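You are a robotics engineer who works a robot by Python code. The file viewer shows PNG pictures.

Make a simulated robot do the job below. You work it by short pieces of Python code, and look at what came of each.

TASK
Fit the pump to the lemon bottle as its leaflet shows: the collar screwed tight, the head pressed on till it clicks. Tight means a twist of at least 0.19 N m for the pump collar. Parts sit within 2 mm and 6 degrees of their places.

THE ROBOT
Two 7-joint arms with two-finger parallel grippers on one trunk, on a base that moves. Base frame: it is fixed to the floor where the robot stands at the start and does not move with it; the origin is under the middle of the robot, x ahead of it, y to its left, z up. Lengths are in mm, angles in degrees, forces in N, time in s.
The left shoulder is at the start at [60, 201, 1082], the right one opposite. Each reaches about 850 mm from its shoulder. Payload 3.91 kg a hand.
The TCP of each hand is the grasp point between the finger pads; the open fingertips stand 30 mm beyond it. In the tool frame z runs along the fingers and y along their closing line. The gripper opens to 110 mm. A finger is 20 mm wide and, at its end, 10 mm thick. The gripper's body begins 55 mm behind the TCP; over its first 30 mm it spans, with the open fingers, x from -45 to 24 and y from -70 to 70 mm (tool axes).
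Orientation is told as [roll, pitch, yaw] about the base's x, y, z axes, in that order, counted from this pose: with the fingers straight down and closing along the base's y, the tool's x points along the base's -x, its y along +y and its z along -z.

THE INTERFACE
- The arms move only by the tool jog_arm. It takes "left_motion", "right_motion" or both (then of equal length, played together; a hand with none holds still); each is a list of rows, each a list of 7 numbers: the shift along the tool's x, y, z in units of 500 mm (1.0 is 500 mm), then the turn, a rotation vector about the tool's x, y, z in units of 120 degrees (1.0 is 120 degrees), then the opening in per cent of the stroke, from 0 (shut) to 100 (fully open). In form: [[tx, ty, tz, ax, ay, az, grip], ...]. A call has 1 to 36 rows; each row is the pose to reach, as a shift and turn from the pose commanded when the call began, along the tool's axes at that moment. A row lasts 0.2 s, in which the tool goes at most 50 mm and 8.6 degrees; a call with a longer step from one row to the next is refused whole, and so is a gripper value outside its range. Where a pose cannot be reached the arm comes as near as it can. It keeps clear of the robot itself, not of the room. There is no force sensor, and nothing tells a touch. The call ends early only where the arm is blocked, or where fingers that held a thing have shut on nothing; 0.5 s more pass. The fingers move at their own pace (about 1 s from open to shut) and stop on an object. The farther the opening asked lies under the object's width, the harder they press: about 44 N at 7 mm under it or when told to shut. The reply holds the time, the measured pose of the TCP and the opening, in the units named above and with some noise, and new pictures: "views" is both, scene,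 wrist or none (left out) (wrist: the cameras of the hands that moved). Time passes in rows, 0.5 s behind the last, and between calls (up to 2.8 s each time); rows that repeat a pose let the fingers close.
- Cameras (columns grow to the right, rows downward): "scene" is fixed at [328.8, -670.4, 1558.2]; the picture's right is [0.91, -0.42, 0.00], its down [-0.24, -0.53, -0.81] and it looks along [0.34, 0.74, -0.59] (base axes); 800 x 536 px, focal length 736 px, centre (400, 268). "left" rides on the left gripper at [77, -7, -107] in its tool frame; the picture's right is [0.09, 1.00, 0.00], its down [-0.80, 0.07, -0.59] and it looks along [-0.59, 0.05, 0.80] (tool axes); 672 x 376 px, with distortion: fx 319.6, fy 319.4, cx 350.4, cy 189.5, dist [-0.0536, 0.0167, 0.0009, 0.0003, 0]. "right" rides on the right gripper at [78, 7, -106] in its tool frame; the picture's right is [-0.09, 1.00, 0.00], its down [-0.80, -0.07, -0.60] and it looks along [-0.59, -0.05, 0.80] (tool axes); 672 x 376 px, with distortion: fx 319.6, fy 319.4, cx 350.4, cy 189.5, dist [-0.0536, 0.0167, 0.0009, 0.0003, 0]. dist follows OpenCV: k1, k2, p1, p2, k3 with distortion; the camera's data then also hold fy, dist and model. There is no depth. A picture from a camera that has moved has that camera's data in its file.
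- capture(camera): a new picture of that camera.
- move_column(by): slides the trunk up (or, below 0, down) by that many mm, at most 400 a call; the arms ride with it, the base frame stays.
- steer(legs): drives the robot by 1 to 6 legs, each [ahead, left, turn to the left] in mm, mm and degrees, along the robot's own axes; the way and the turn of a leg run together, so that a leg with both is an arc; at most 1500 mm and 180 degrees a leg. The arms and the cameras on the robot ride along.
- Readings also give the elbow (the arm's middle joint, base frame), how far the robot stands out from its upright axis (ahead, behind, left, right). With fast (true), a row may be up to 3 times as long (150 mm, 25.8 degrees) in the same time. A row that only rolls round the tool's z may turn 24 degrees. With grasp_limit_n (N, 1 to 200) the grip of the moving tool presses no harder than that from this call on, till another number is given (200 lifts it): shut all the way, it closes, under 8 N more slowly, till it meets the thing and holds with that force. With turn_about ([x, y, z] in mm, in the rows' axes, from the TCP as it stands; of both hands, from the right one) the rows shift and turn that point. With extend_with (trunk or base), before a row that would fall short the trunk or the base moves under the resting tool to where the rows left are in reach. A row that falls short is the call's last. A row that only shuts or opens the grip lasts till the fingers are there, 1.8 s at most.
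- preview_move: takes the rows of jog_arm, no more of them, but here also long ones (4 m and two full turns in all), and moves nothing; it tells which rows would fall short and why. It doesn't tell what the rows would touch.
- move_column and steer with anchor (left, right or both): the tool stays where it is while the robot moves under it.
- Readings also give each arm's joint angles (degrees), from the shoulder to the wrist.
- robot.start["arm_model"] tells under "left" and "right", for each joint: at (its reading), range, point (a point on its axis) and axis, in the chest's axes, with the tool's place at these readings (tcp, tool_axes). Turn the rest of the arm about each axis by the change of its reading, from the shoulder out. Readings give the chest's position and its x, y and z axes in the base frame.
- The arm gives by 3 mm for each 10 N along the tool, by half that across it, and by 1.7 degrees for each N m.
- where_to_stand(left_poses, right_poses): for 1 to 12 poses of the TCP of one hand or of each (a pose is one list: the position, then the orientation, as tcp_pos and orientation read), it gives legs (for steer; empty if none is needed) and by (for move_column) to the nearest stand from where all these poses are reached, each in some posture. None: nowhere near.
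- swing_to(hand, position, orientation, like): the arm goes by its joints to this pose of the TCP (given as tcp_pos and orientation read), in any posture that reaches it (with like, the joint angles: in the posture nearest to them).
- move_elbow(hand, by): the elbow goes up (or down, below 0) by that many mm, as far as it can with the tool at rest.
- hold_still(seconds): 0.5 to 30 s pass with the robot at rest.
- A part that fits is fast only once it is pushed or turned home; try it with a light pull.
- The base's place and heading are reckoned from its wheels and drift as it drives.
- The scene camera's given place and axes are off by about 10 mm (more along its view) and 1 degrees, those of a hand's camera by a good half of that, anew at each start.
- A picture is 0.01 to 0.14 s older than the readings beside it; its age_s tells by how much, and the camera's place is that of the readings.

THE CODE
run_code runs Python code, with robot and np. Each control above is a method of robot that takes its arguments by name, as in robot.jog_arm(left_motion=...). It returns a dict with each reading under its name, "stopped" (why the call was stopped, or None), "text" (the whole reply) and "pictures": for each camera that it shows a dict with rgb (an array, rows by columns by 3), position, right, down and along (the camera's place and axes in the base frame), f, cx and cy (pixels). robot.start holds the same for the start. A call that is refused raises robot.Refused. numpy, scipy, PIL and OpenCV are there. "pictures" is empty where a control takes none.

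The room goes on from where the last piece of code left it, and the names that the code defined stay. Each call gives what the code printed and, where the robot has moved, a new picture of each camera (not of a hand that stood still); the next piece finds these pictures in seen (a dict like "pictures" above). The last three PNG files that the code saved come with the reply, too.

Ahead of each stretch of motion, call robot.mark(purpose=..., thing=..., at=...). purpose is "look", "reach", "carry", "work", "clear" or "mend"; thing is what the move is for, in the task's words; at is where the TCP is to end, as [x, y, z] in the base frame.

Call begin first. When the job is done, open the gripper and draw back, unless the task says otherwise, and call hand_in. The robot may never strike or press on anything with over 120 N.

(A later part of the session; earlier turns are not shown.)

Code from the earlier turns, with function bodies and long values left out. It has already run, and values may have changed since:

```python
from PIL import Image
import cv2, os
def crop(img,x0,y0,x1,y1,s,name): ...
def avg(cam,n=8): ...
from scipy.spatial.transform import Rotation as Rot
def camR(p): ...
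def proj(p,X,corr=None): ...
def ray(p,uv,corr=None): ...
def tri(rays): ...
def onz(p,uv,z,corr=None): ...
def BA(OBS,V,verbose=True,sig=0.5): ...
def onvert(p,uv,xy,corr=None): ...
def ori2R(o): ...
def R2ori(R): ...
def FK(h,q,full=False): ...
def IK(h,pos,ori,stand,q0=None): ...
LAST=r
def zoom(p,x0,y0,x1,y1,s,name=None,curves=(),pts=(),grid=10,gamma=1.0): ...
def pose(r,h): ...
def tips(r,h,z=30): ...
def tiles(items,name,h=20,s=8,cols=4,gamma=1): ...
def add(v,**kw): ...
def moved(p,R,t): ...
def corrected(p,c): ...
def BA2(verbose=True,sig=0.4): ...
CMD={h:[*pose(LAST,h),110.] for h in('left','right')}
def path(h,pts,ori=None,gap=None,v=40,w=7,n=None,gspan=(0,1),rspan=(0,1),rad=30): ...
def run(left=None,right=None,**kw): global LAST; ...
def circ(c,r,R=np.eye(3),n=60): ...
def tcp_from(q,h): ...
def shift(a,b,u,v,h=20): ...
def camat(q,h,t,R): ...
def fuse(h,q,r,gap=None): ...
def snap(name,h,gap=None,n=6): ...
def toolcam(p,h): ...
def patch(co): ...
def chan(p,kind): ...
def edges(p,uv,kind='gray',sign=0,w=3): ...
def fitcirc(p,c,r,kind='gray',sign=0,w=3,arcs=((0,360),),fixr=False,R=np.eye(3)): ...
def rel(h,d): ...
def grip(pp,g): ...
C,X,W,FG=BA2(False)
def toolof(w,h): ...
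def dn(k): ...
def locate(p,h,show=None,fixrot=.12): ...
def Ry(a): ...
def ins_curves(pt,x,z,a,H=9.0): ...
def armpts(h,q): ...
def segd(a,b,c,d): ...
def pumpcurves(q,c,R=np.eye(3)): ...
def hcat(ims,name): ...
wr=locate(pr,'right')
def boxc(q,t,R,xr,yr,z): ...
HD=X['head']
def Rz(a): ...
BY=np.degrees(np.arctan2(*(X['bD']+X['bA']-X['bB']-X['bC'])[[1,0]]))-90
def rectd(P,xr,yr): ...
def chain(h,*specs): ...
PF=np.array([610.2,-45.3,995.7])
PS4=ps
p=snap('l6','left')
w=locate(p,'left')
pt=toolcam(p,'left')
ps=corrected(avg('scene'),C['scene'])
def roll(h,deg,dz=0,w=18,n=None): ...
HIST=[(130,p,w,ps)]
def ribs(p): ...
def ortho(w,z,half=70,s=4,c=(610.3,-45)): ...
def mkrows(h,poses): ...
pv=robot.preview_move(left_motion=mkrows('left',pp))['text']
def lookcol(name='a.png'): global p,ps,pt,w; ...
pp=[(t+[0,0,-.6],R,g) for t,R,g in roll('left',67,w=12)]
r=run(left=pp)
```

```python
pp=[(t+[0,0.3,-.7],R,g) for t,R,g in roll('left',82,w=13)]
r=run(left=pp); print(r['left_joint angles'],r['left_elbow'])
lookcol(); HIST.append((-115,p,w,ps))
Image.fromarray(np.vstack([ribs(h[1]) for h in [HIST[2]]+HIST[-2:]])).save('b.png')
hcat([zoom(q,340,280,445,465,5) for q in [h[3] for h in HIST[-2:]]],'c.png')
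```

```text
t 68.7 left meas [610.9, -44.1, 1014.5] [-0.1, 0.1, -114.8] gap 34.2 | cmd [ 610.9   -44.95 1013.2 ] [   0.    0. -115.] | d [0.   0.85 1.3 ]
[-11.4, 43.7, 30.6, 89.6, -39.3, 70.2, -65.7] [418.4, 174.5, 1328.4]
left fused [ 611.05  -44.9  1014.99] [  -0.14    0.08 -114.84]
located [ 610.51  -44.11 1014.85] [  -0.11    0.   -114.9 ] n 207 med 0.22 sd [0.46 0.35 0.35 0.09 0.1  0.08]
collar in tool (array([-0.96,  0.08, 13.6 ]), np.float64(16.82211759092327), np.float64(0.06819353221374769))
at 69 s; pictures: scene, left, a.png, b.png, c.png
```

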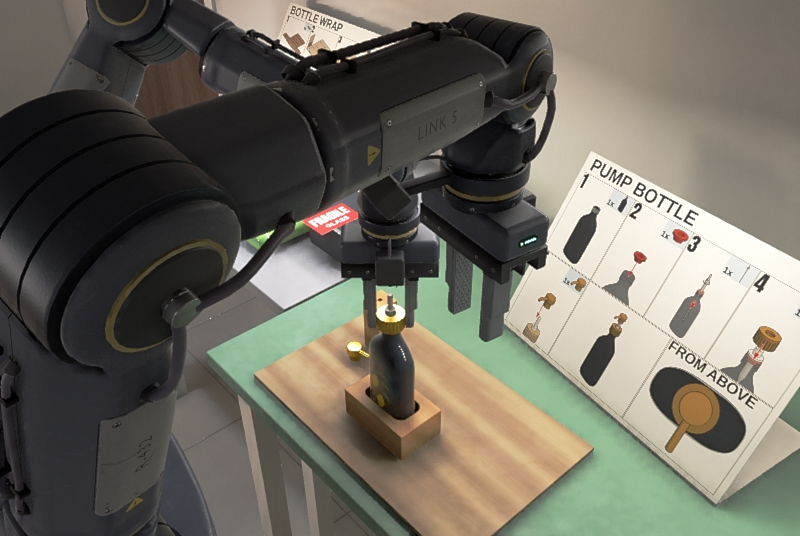

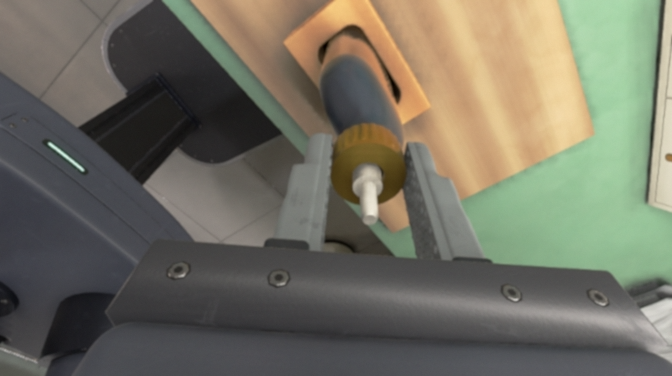

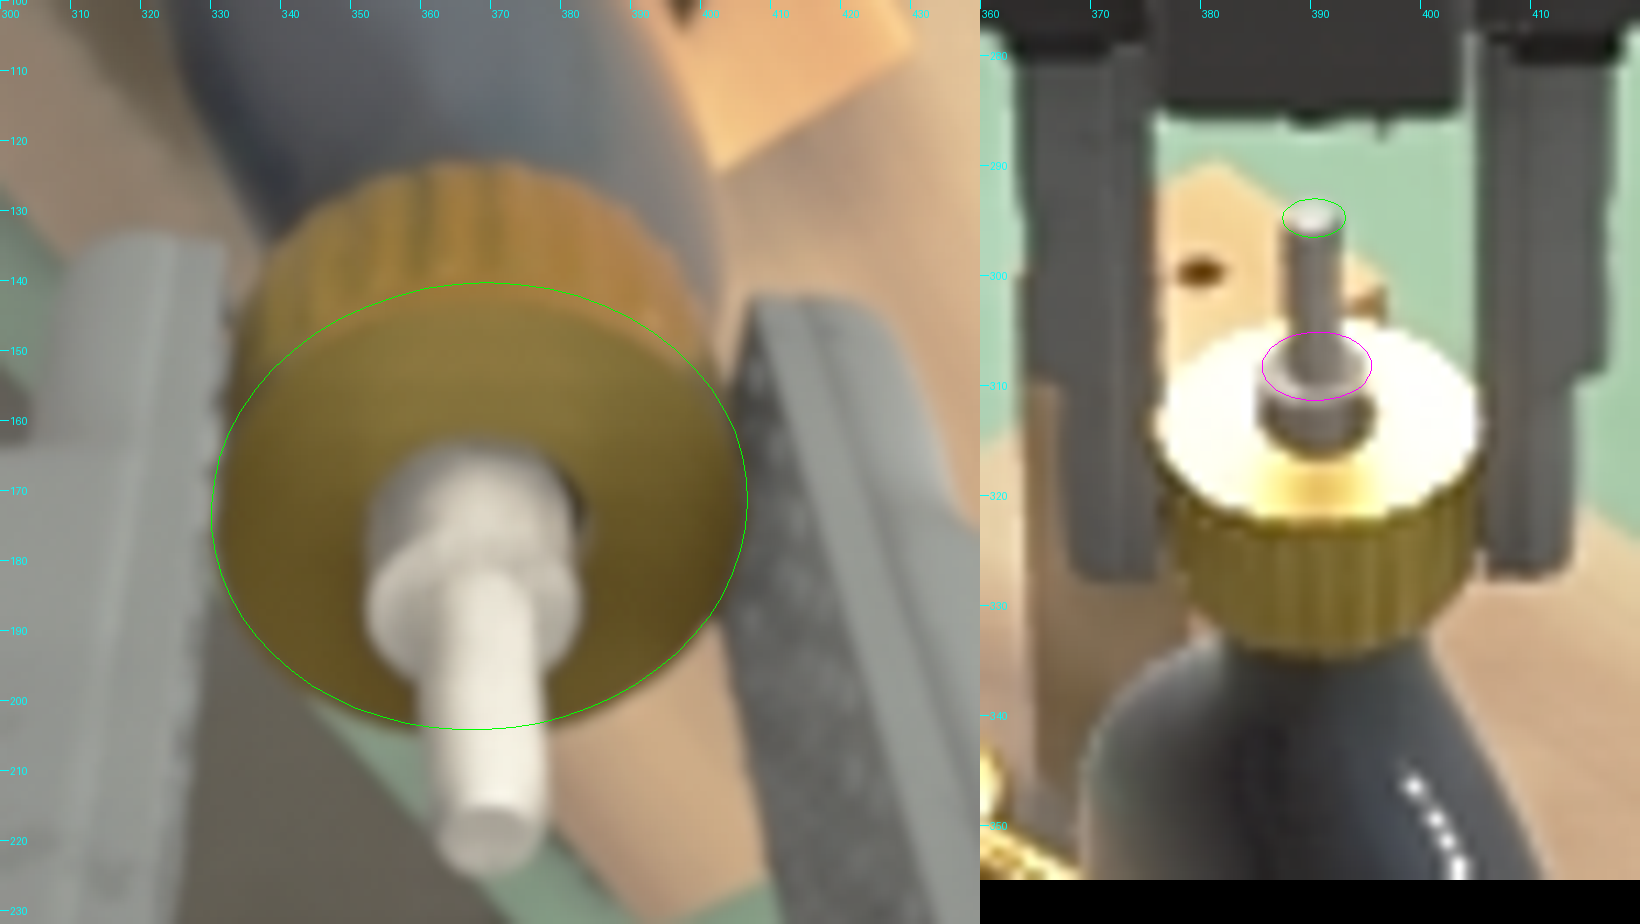

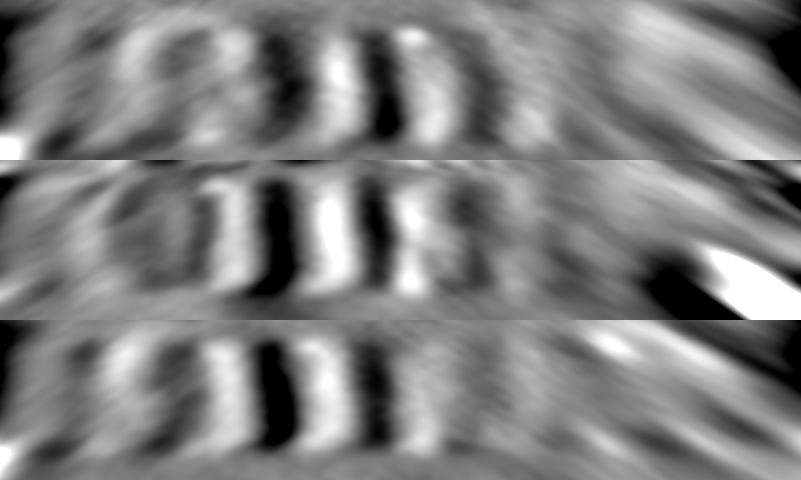

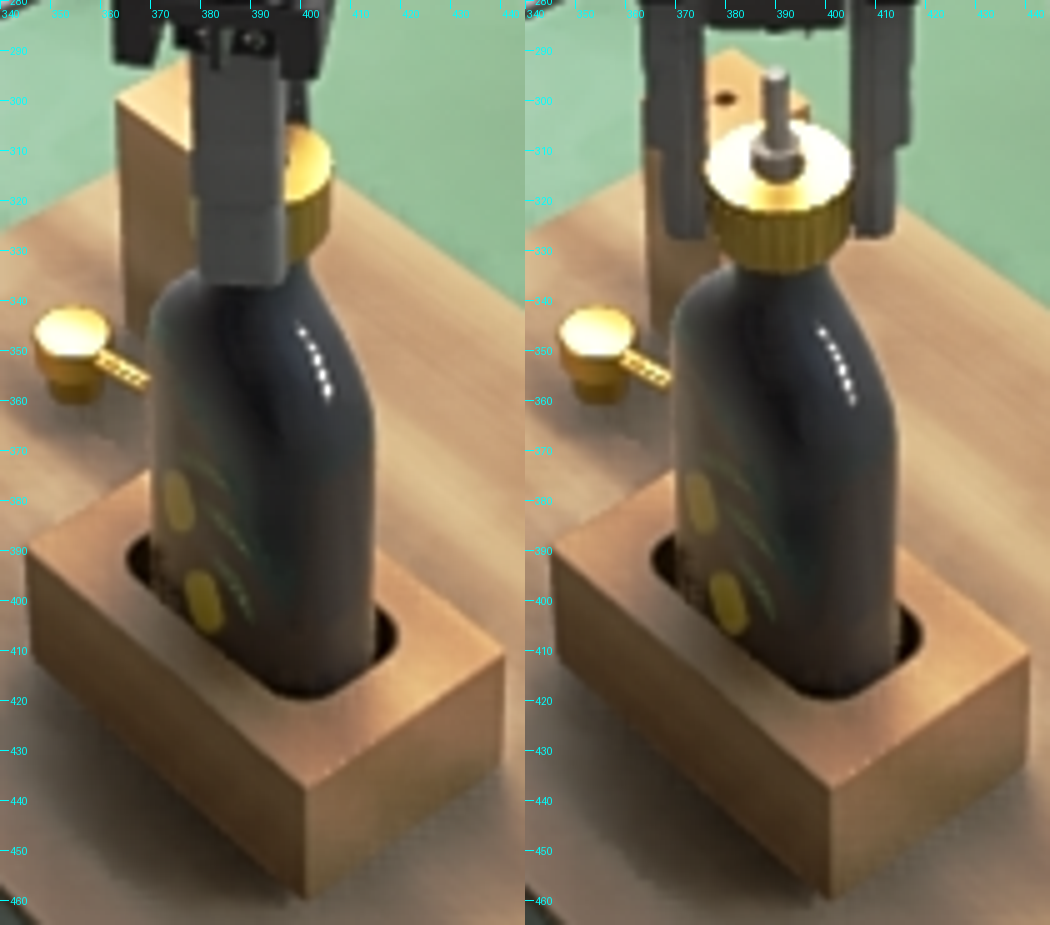

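```python
pp=[(t+[0,0,-.9],R,g) for t,R,g in roll('left',112,w=16)]
pv=robot.preview_move(left_motion=mkrows('left',pp))['text']; print(len(pp),pv); assert 'every row' in pv
r=run(left=pp); print(r['left_joint angles'],r['left_elbow'])
lookcol(); HIST.append((-227,p,w,ps))
Image.fromarray(np.vstack([ribs(h[1]) for h in [HIST[0],HIST[4]]+HIST[-2:]])).save('b.png')
```

```text
10 every row is in reach
t 71.2 left meas [608.8, -45.7, 1013.3] [0.1, 0.0, 133.8] gap 34.3 | cmd [ 610.9   -44.95 1012.3 ] [  0.   0. 133.] | d [-2.1  -0.75  1.  ]
[0.6, 51.4, 51.3, 90.0, -53.5, 78.9, -168.1] [445.1, 216.5, 1281.1]
left fused [ 608.95  -45.56 1013.91] [  0.12  -0.03 133.76]
located [ 610.14  -43.98 1013.27] [  0.21  -0.16 133.67] n 266 med 0.21 sd [0.35 0.32 0.26 0.08 0.08 0.06]
collar in tool (array([ 0.08,  0.14, 13.6 ]), np.float64(16.91262182326556), np.float64(0.03365825749403406))
at 71 s; pictures: scene, left, a.png, b.png
```

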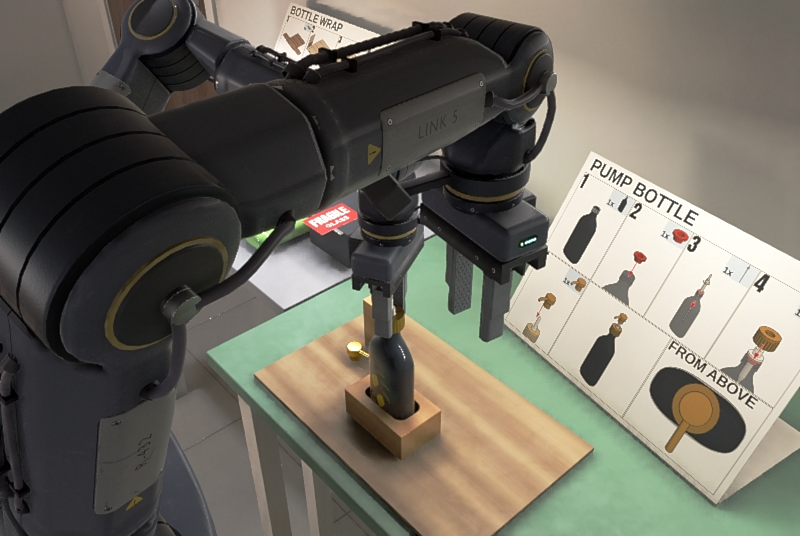

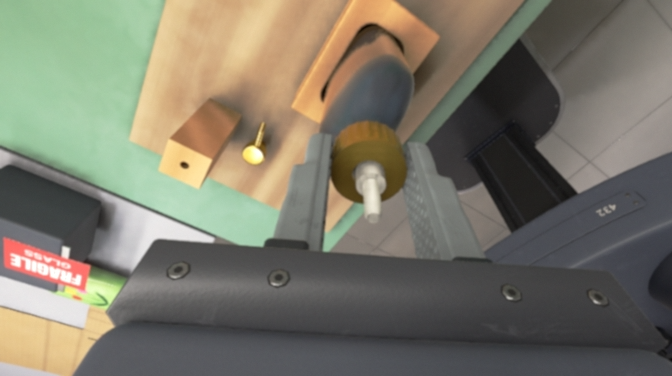

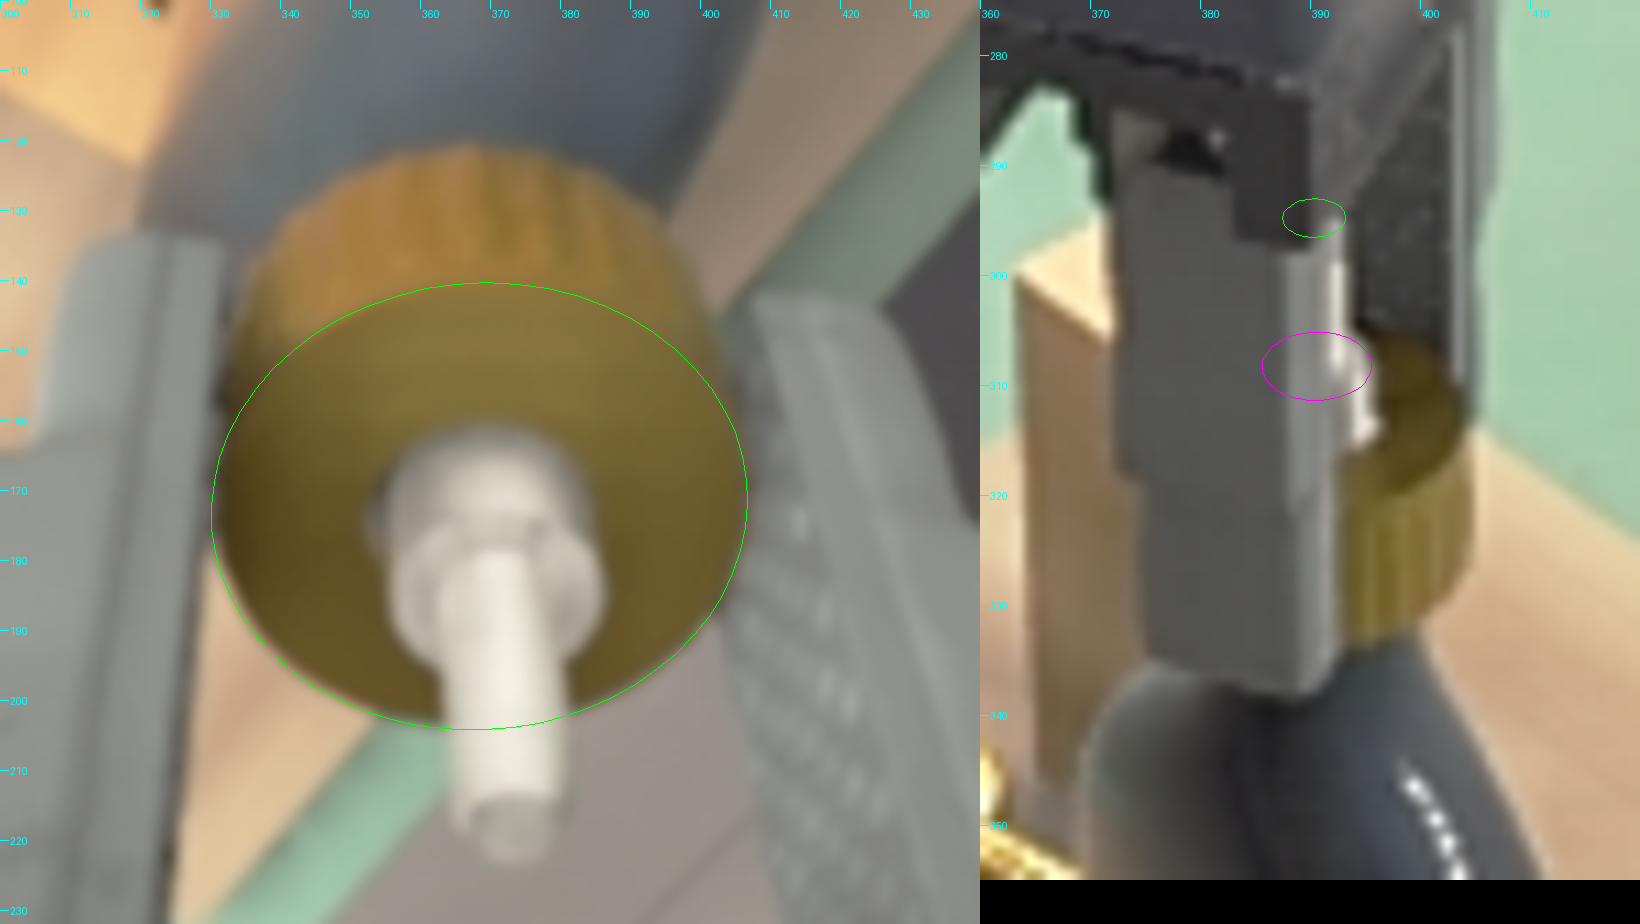

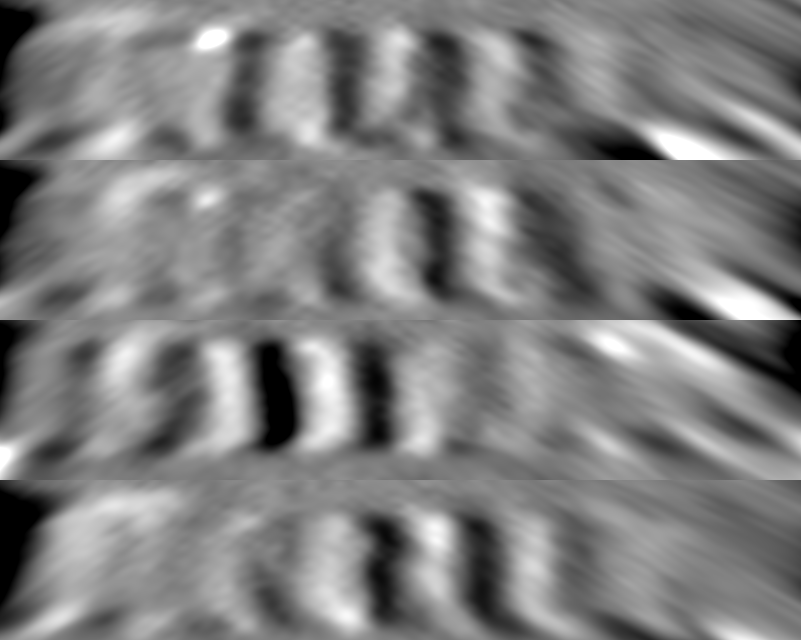

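```python
pT,wT,psT=p,w,ps; rT=LAST
c0,Rl,_=CMD['left']
robot.mark(purpose='clear',thing='pump collar',at=[610.9,-45,1072])
r=run(left=[(c0,Rl,46)]); print(rT['left_joint angles'],r['left_joint angles'])
lookcol()
print('spring-back',np.degrees(Rot.from_matrix(w['R']@wT['R'].T).as_rotvec()))
def relmotion(a,b,wa):
    A=cv2.cvtColor(a['rgb'],cv2.COLOR_RGB2GRAY);B=cv2.cvtColor(b['rgb'],cv2.COLOR_RGB2GRAY)
    m=np.zeros_like(A); m[8:215,8:265]=1; m[8:215,480:664]=1; m[8:110,440:500]=1
    f=cv2.goodFeaturesToTrack(A,150,.01,8,mask=m); g,st,_=cv2.calcOpticalFlowPyrLK(A,B,f,None,winSize=(17,17))
    f,g=f[st[:,0]==1,0]+.5,g[st[:,0]==1,0]+.5
    P=np.array([onz(wa,u,800)[:2] for u in f]);Q=np.array([onz(wa,u,800)[:2] for u in g])
    M,inl=cv2.estimateAffinePartial2D(Q,P,ransacReprojThreshold=.6); return np.degrees(np.arctan2(M[1,0],M[0,0])),inl.sum(),len(P)
print('picture turn',relmotion(pT,p,wT))
print('holder shift',shift(PS4,ps,402,440,16))
```

```text
t 72.1 left meas [610.1, -46.3, 1013.1] [0.0, -0.1, 133.2] gap 46.4 | cmd [ 610.9   -44.95 1012.3 ] [  0.   0. 133.] | d [-0.8  -1.35  0.8 ]
[0.6, 51.4, 51.3, 90.0, -53.5, 78.9, -168.1] [0.6, 51.5, 51.3, 90.0, -53.6, 78.9, -168.5]
left fused [ 610.06  -46.02 1012.82] [  0.05  -0.1  133.18]
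located [ 610.05  -44.35 1012.57] [  0.21  -0.24 133.09] n 268 med 0.23 sd [0.35 0.32 0.27 0.08 0.08 0.06]
collar in tool (array([-0.44,  0.05, 13.6 ]), np.float64(16.9838848223913), np.float64(0.04944773931858393))
spring-back [ 0.05  0.06 -0.58]
picture turn (np.float64(-0.6100355438490398), np.uint64(40), 53)
holder shift [-0.01 -0.01]
at 72 s; pictures: scene, left, a.png
```

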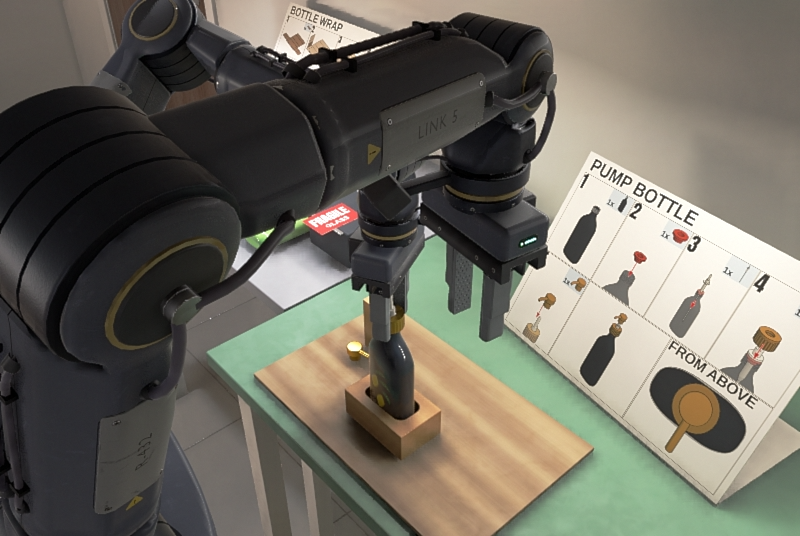

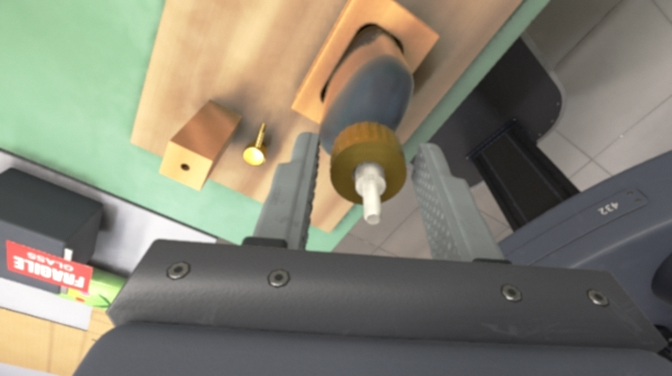

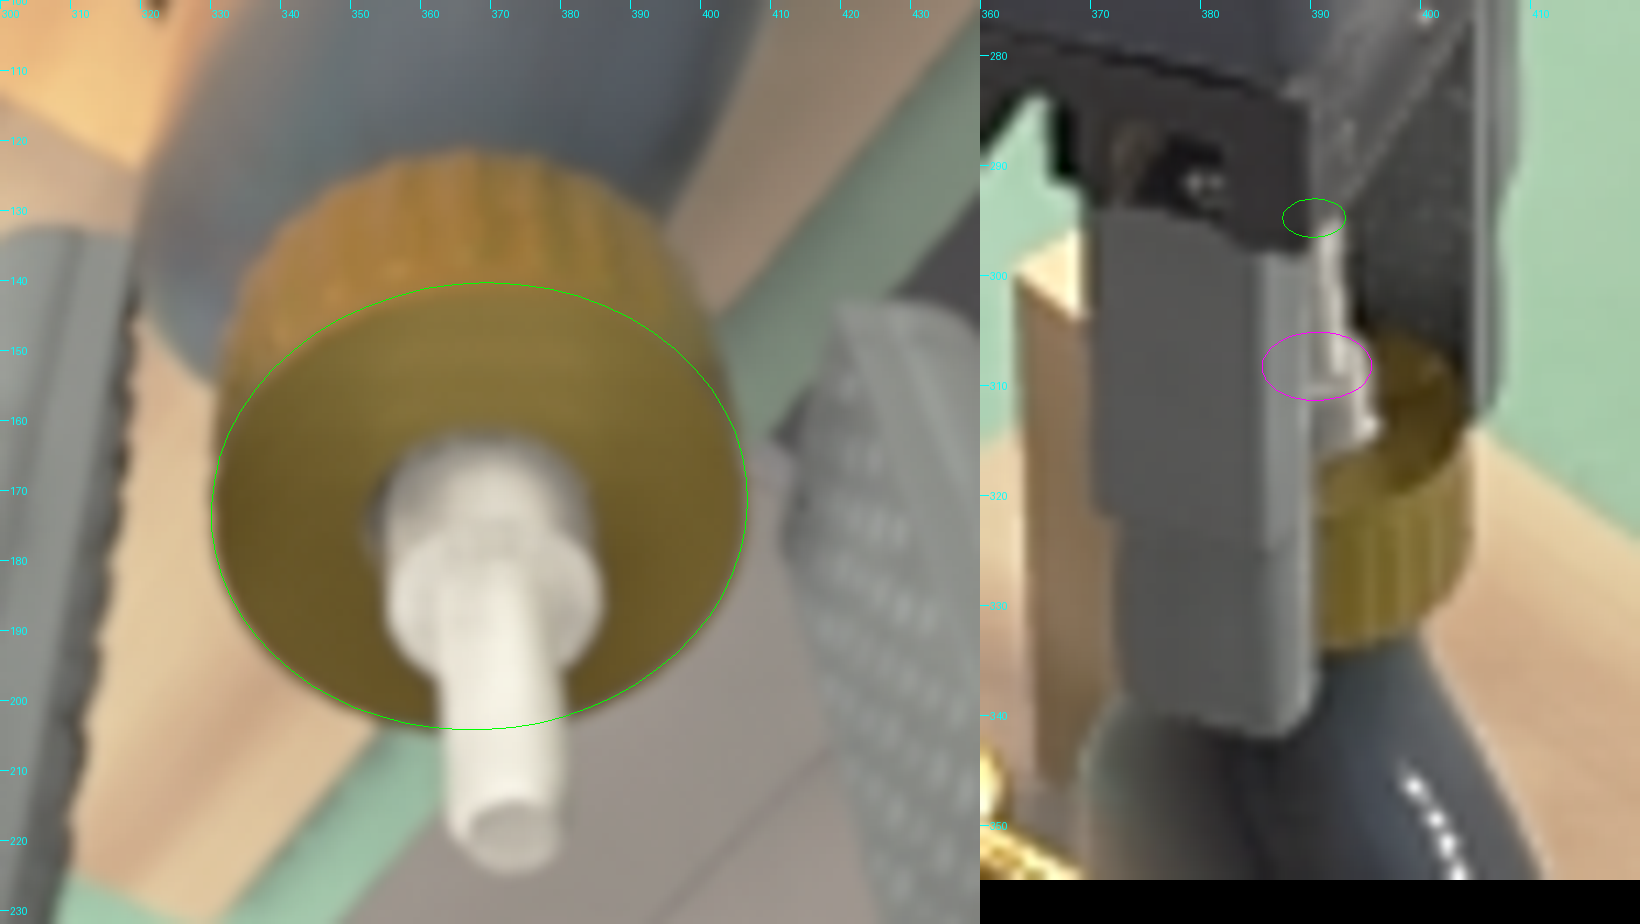

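```python
nrm=Rz(BY)[:,0]; print('head to stand face',np.dot(X['pNR']-HD,nrm),np.dot(X['pNL']-HD,nrm))
tg=HD-4*nrm
pp=path('left',[[610.9,-45,1095],[tg[0]+.7,tg[1],1075],[tg[0]+.7,tg[1],935]],ori=[0,0,BY-90],gap=26,rspan=(0,.92),gspan=(.3,.7),rad=35,w=8.3)
for t,R,g in pp[::2]: print(t,R2ori(R)[2].round(),round(g))
pv=robot.preview_move(left_motion=mkrows('left',pp))['text']; print(len(pp),pv); assert 'every row' in pv
robot.mark(purpose='reach',thing='pump head',at=[613.1,97,850])
r=run(left=pp); print(r['left_joint angles'],r['left_elbow'])
p=snap('l7','left',26); w=locate(p,'left'); W7=w
def headc(q,c,R=np.eye(3)): return [proj(q,circ(c,11.1,R)),proj(q,circ(c+R@[0,0,-10],11.1,R)),proj(q,circ(c+R@[0,0,-22.3],7.5,R))]
def standc(q): return [proj(q,np.array([dn('pNR'),X['pNR'],X['pNL'],dn('pNL'),dn('pNR')])),proj(q,np.array([X['pNR'],X['pFR'],X['pFL'],X['pNL']]))]
zoom(w,300,50,480,190,8,'a.png',curves=headc(w,HD)+standc(w))
ps=corrected(avg('scene',10),C['scene']); PS7=ps
pr=dict(wr); pr['rgb']=avg('right',10)['rgb']; PR7=pr
CT=np.array([610.2,-45.0,1001])
hcat([zoom(ps,365,280,415,345,13,curves=pumpcurves(ps,PF)[:2]+[proj(ps,circ(CT,17.1)),proj(ps,circ(CT-[0,0,19.7],17.1))]),zoom(pr,535,60,605,120,13,curves=pumpcurves(pr,PF)[:2]+[proj(pr,circ(CT,17.1)),proj(pr,circ(CT-[0,0,19.7],17.1))])],'b.png')
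```

```text
head to stand face 29.015760708129818 28.800567918179542
[ 610.9   -44.95 1013.54] 134.0 46
[ 610.9   -44.96 1023.44] 138.0 46
[ 610.9   -44.97 1043.25] 148.0 46
[ 610.89  -43.43 1072.75] 163.0 46
[ 610.72  -18.57 1090.61] 179.0 46
[ 610.5    14.58 1086.54] -164.0 42
[ 610.28   47.67 1081.85] -148.0 37
[ 610.07   79.77 1073.64] -131.0 32
[ 609.96   95.62 1045.71] -115.0 27
[ 609.96   95.89 1012.29] -98.0 26
[609.96  95.89 979.56] -82.0 26
[609.96  95.89 954.81] -74.0 26
[609.96  95.89 939.95] -74.0 26
[609.96  95.89 935.  ] -74.0 26
27 every row is in reach
t 77.8 left meas [608.3, 96.2, 935.4] [-0.2, -0.1, -73.2] gap 25.4 | cmd [609.96  95.89 935.  ] [  0.     0.   -73.55] | d [-1.66  0.31  0.4 ]
[2.2, 39.3, 18.6, 100.5, -39.7, 54.0, -40.9] [396.3, 229.6, 1325.4]
left fused [608.76  95.8  935.7 ] [ -0.12  -0.09 -73.27]
located [608.54  96.1  935.85] [ -0.27   0.03 -73.26] n 177 med 0.18 sd [0.21 0.22 0.17 0.09 0.06 0.08]
at 78 s; pictures: scene, left, a.png, b.png
```

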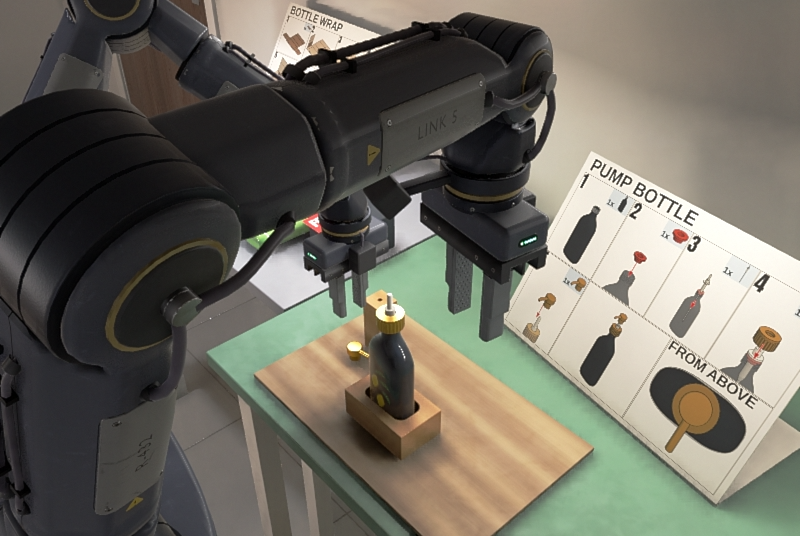

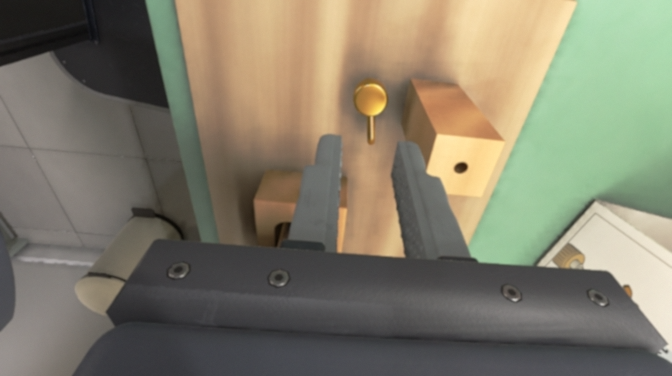

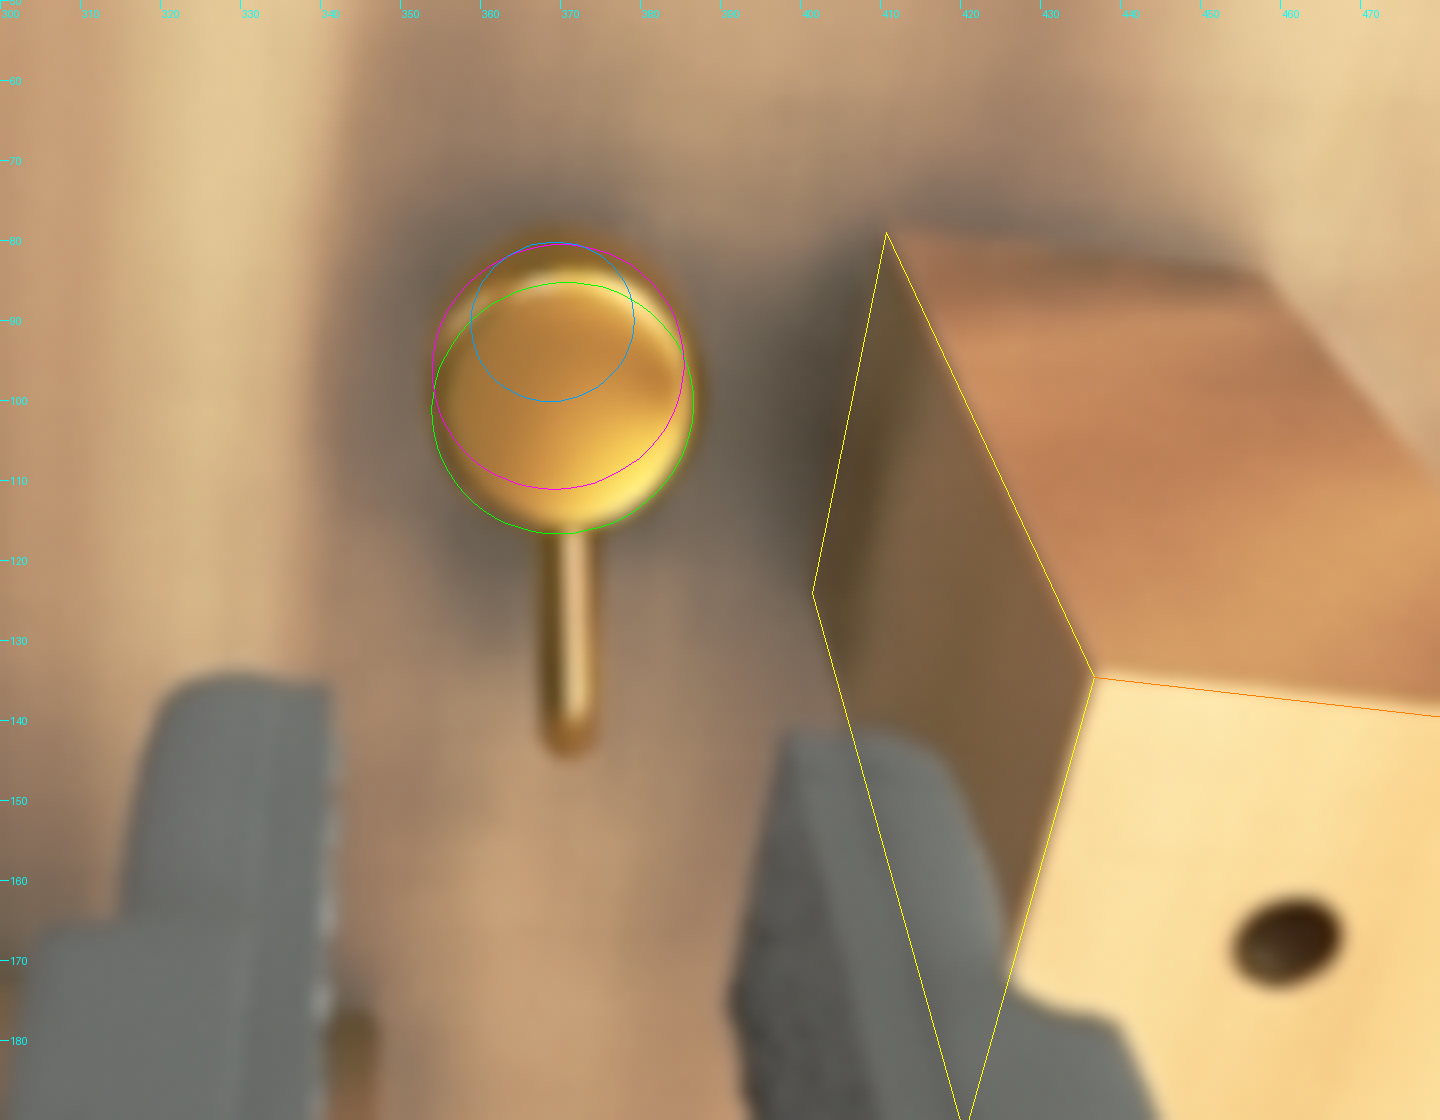

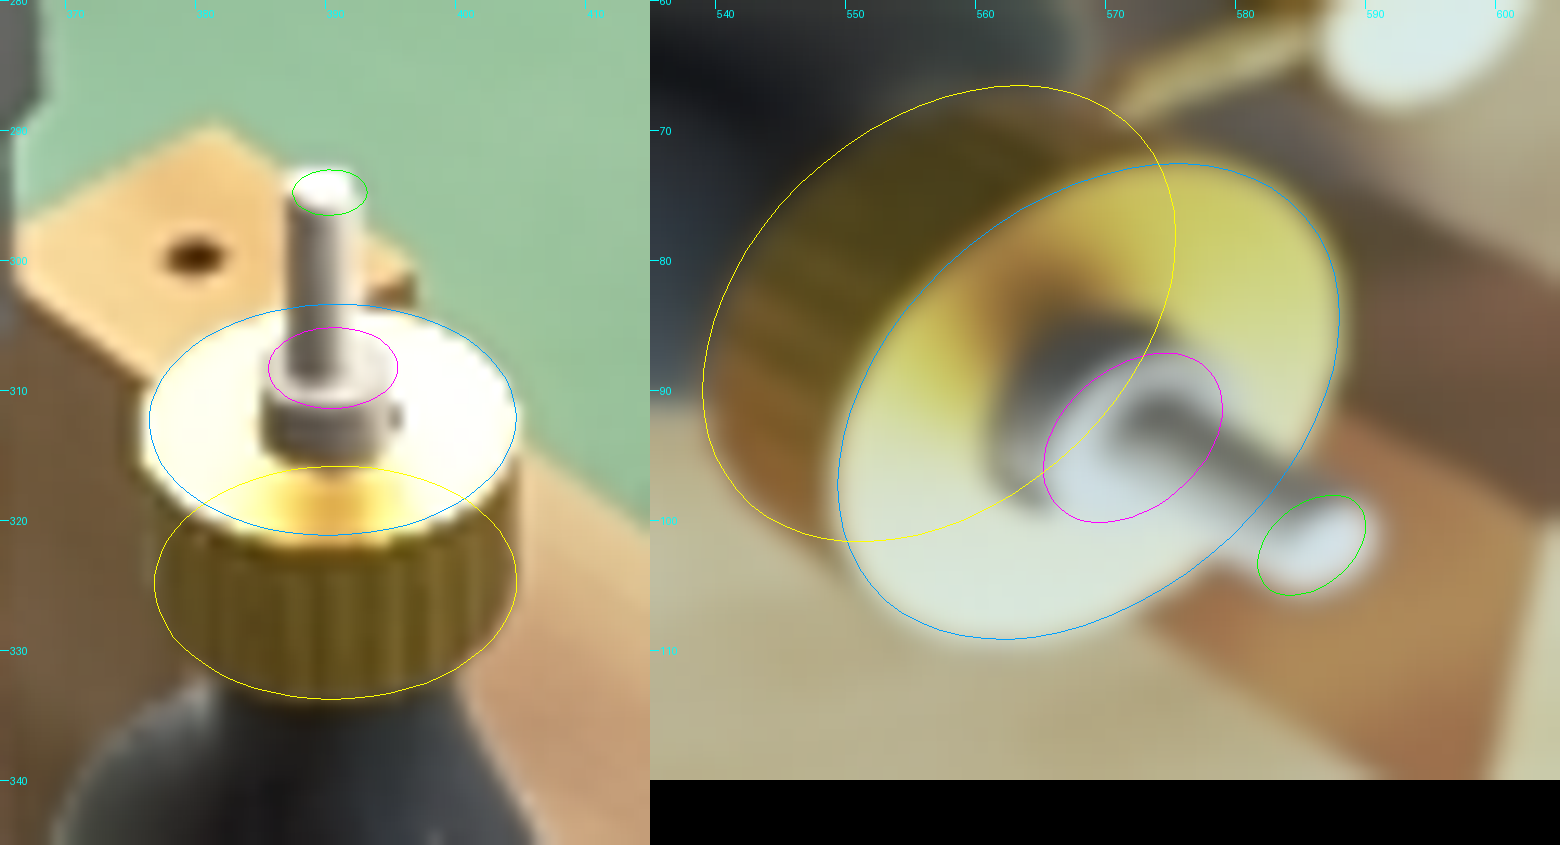

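```python
a_,b_=onz(w,(371.0,118),826),onz(w,(371.3,138),826); print('nozzle az',np.degrees(np.arctan2(*(b_-a_)[[1,0]])),a_,b_)
r=run(left=path('left',[CMD['left'][0]+2.0*nrm+[0,0,-69]],v=18)); print(r['left_joint angles'])
p=snap('l8','left',26); w=locate(p,'left'); W8=w; pt=toolcam(p,'left')
print('head in tool',w['R'].T@(HD-w['t']),'stand',w['R'].T@(X['pNL']-w['t']),w['R'].T@(X['pNR']-w['t']))
zoom(w,310,100,470,230,8,'a.png',curves=headc(w,HD)+standc(w),gamma=.8)
ps=corrected(avg('scene',10),C['scene']); zoom(ps,310,280,400,375,11,'b.png',curves=headc(ps,HD),gamma=.8,pts=proj(ps,np.array([w['t']+w['R']@[sx*9.5,sy*13.4,30.1] for sx in(1,-1) for sy in(1,-1)])))
```

```text
nozzle az -64.60665932396151 [619.66  84.29 826.  ] [626.52  69.83 826.  ]
t 79.4 left meas [609.7, 97.3, 866.6] [-0.1, -0.1, -73.2] gap 25.4 | cmd [611.88  96.45 866.  ] [  0.     0.   -73.55] | d [-2.18  0.85  0.6 ]
[3.2, 47.5, 15.3, 101.0, -46.1, 45.7, -36.7]
left fused [609.78  97.17 867.19] [ -0.14  -0.01 -73.24]
located [609.54  97.48 868.27] [ -0.16   0.03 -73.2 ] n 99 med 0.1 sd [0.37 0.3  0.12 0.1  0.1  0.1 ]
head in tool [-1.49  3.37 37.21] stand [  9.97  32.06 -29.41] [-25.57  32.05 -29.47]
at 79 s; pictures: scene, left, a.png, b.png
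```

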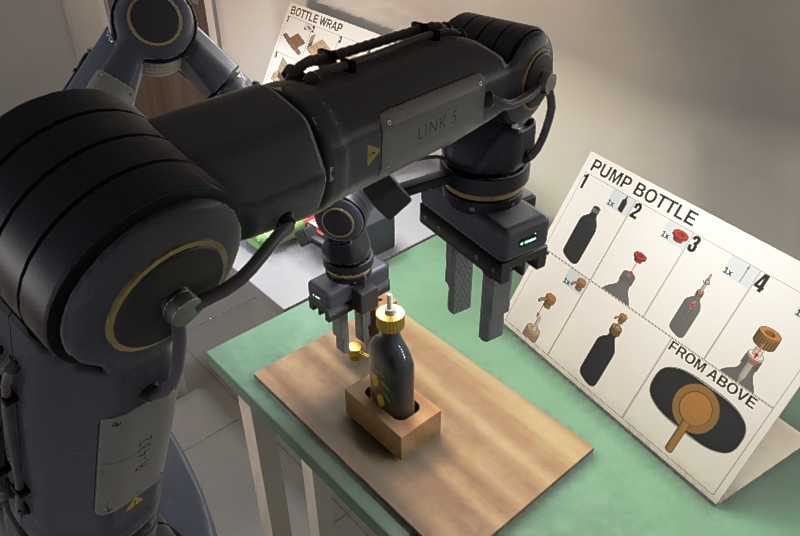

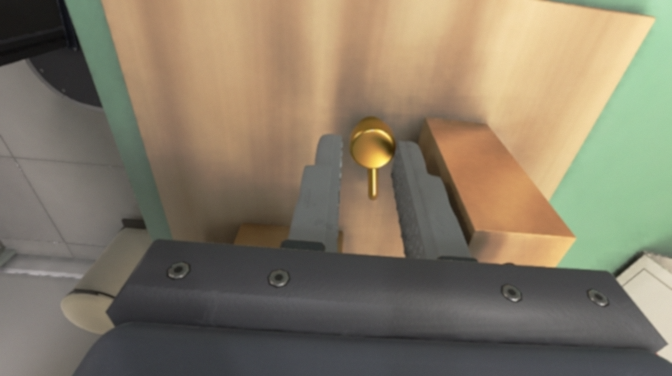

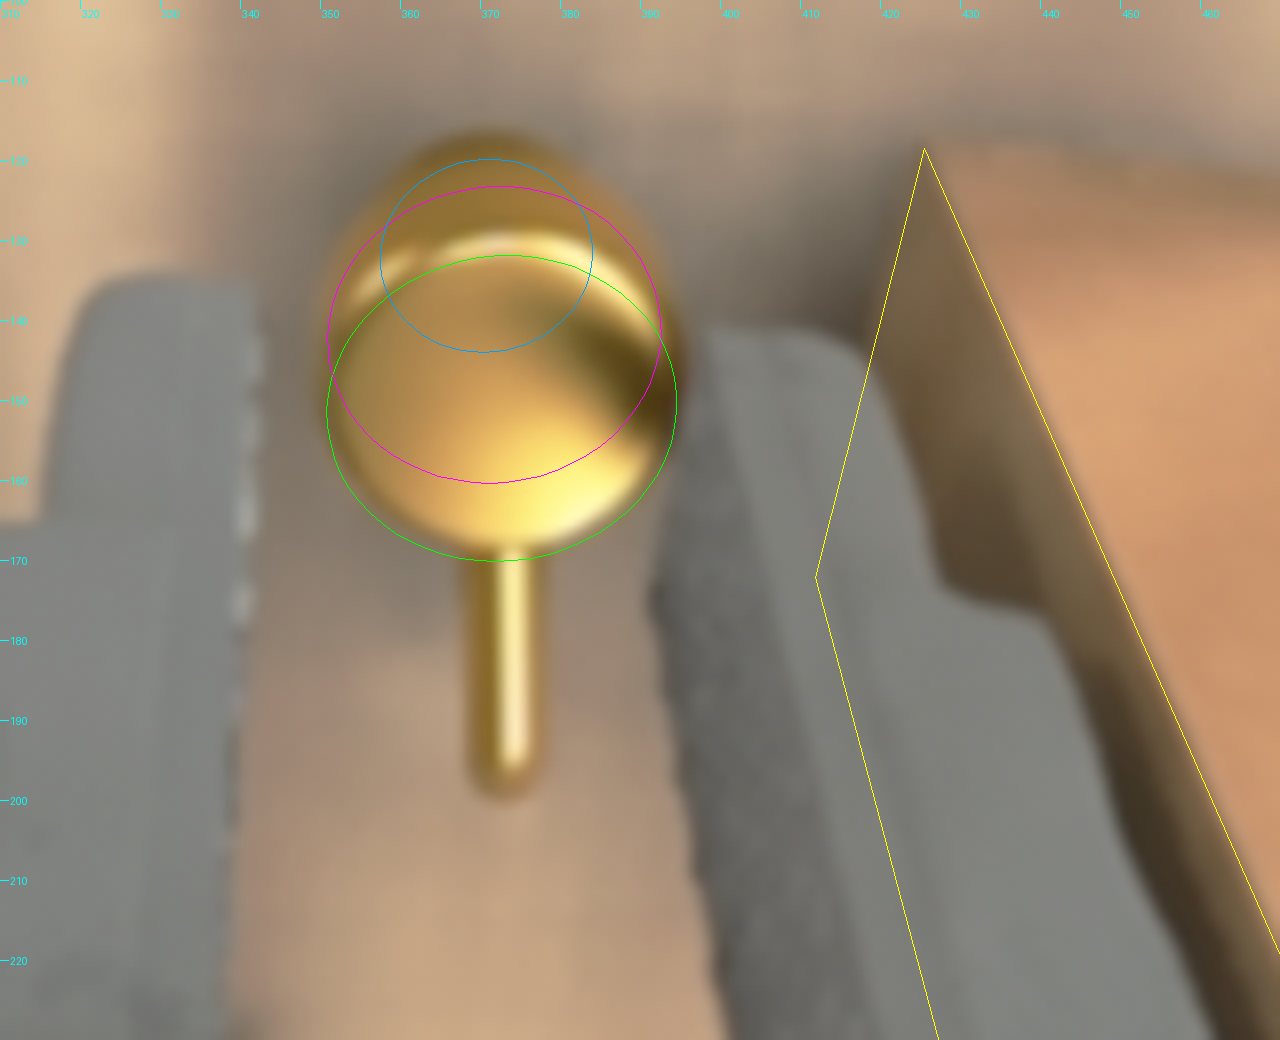

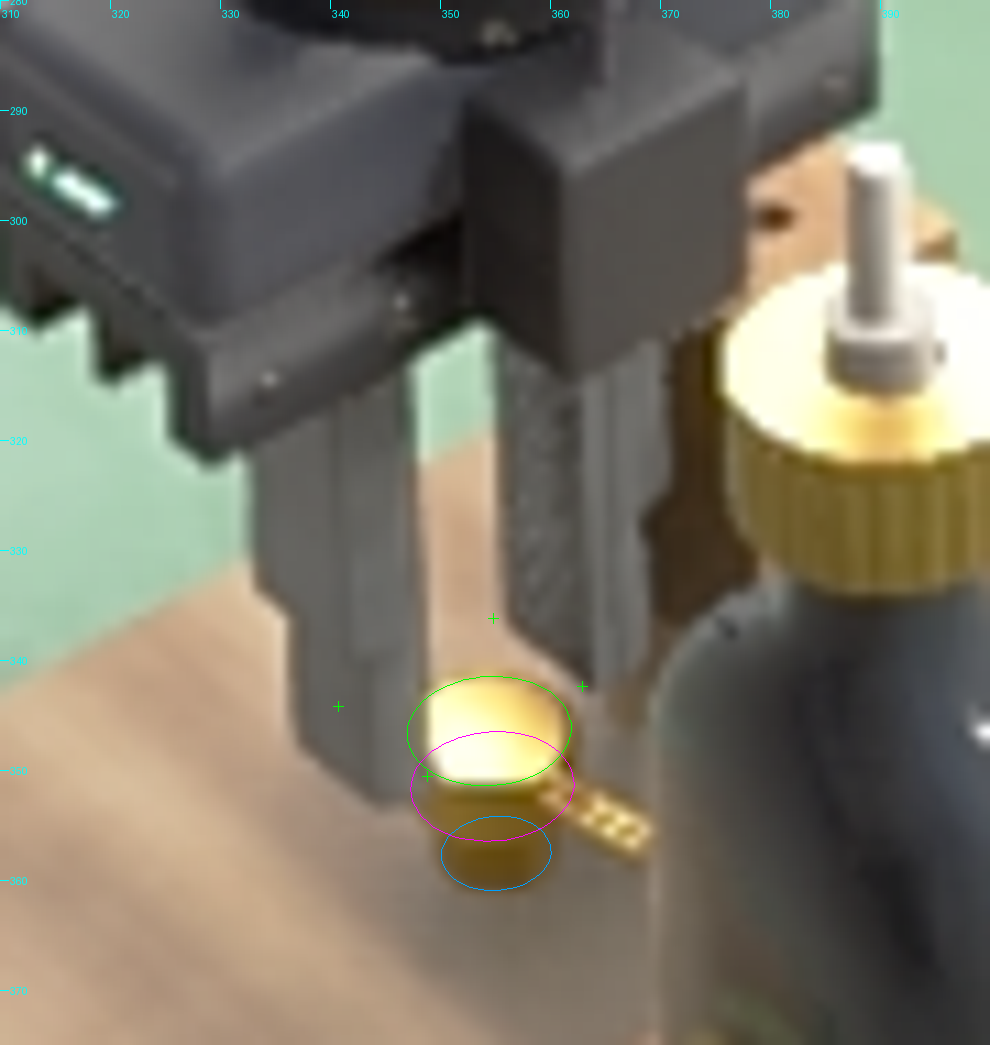

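```python
r=run(left=path('left',[rel('left',[-.3,2.8,4])],n=3)); print(r['left_joint angles'])
def lookhead(z,name='a.png'):
    global p,w,pt,ps
    p=snap(None,'left',n=10); w=locate(p,'left'); pt=toolcam(p,'left')
    print('head in tool',w['R'].T@(HD-w['t']),'stand',w['R'].T@(X['pNL']-w['t']))
    A=zoom(pt,320,110,470,240,7,curves=[proj(pt,circ([0,0,z],11.6)),proj(pt,circ([0,0,z+10],11.6)),proj(pt,circ([0,0,z+22.3],8))],gamma=.8)
    ps=corrected(avg('scene',10),C['scene']); B=zoom(ps,325,300,385,375,12,curves=headc(ps,HD),gamma=.8)
    hcat([A,B],name)
lookhead(33)
```

```text
t 80.2 left meas [613.7, 97.3, 862.9] [-0.2, -0.1, -73.2] gap 25.4 | cmd [614.65  96.96 862.  ] [  0.     0.   -73.55] | d [-0.95  0.34  0.9 ]
[3.3, 48.4, 15.1, 100.3, -46.3, 45.5, -36.9]
left fused [613.46  97.04 863.38] [ -0.18  -0.08 -73.25]
located [613.49  97.   863.89] [ -0.41  -0.06 -73.3 ] n 125 med 0.2 sd [0.21 0.18 0.12 0.1  0.08 0.1 ]
head in tool [ 0.17 -0.14 32.84] stand [ 11.58  28.23 -33.93]
at 80 s; pictures: scene, left, a.png
```

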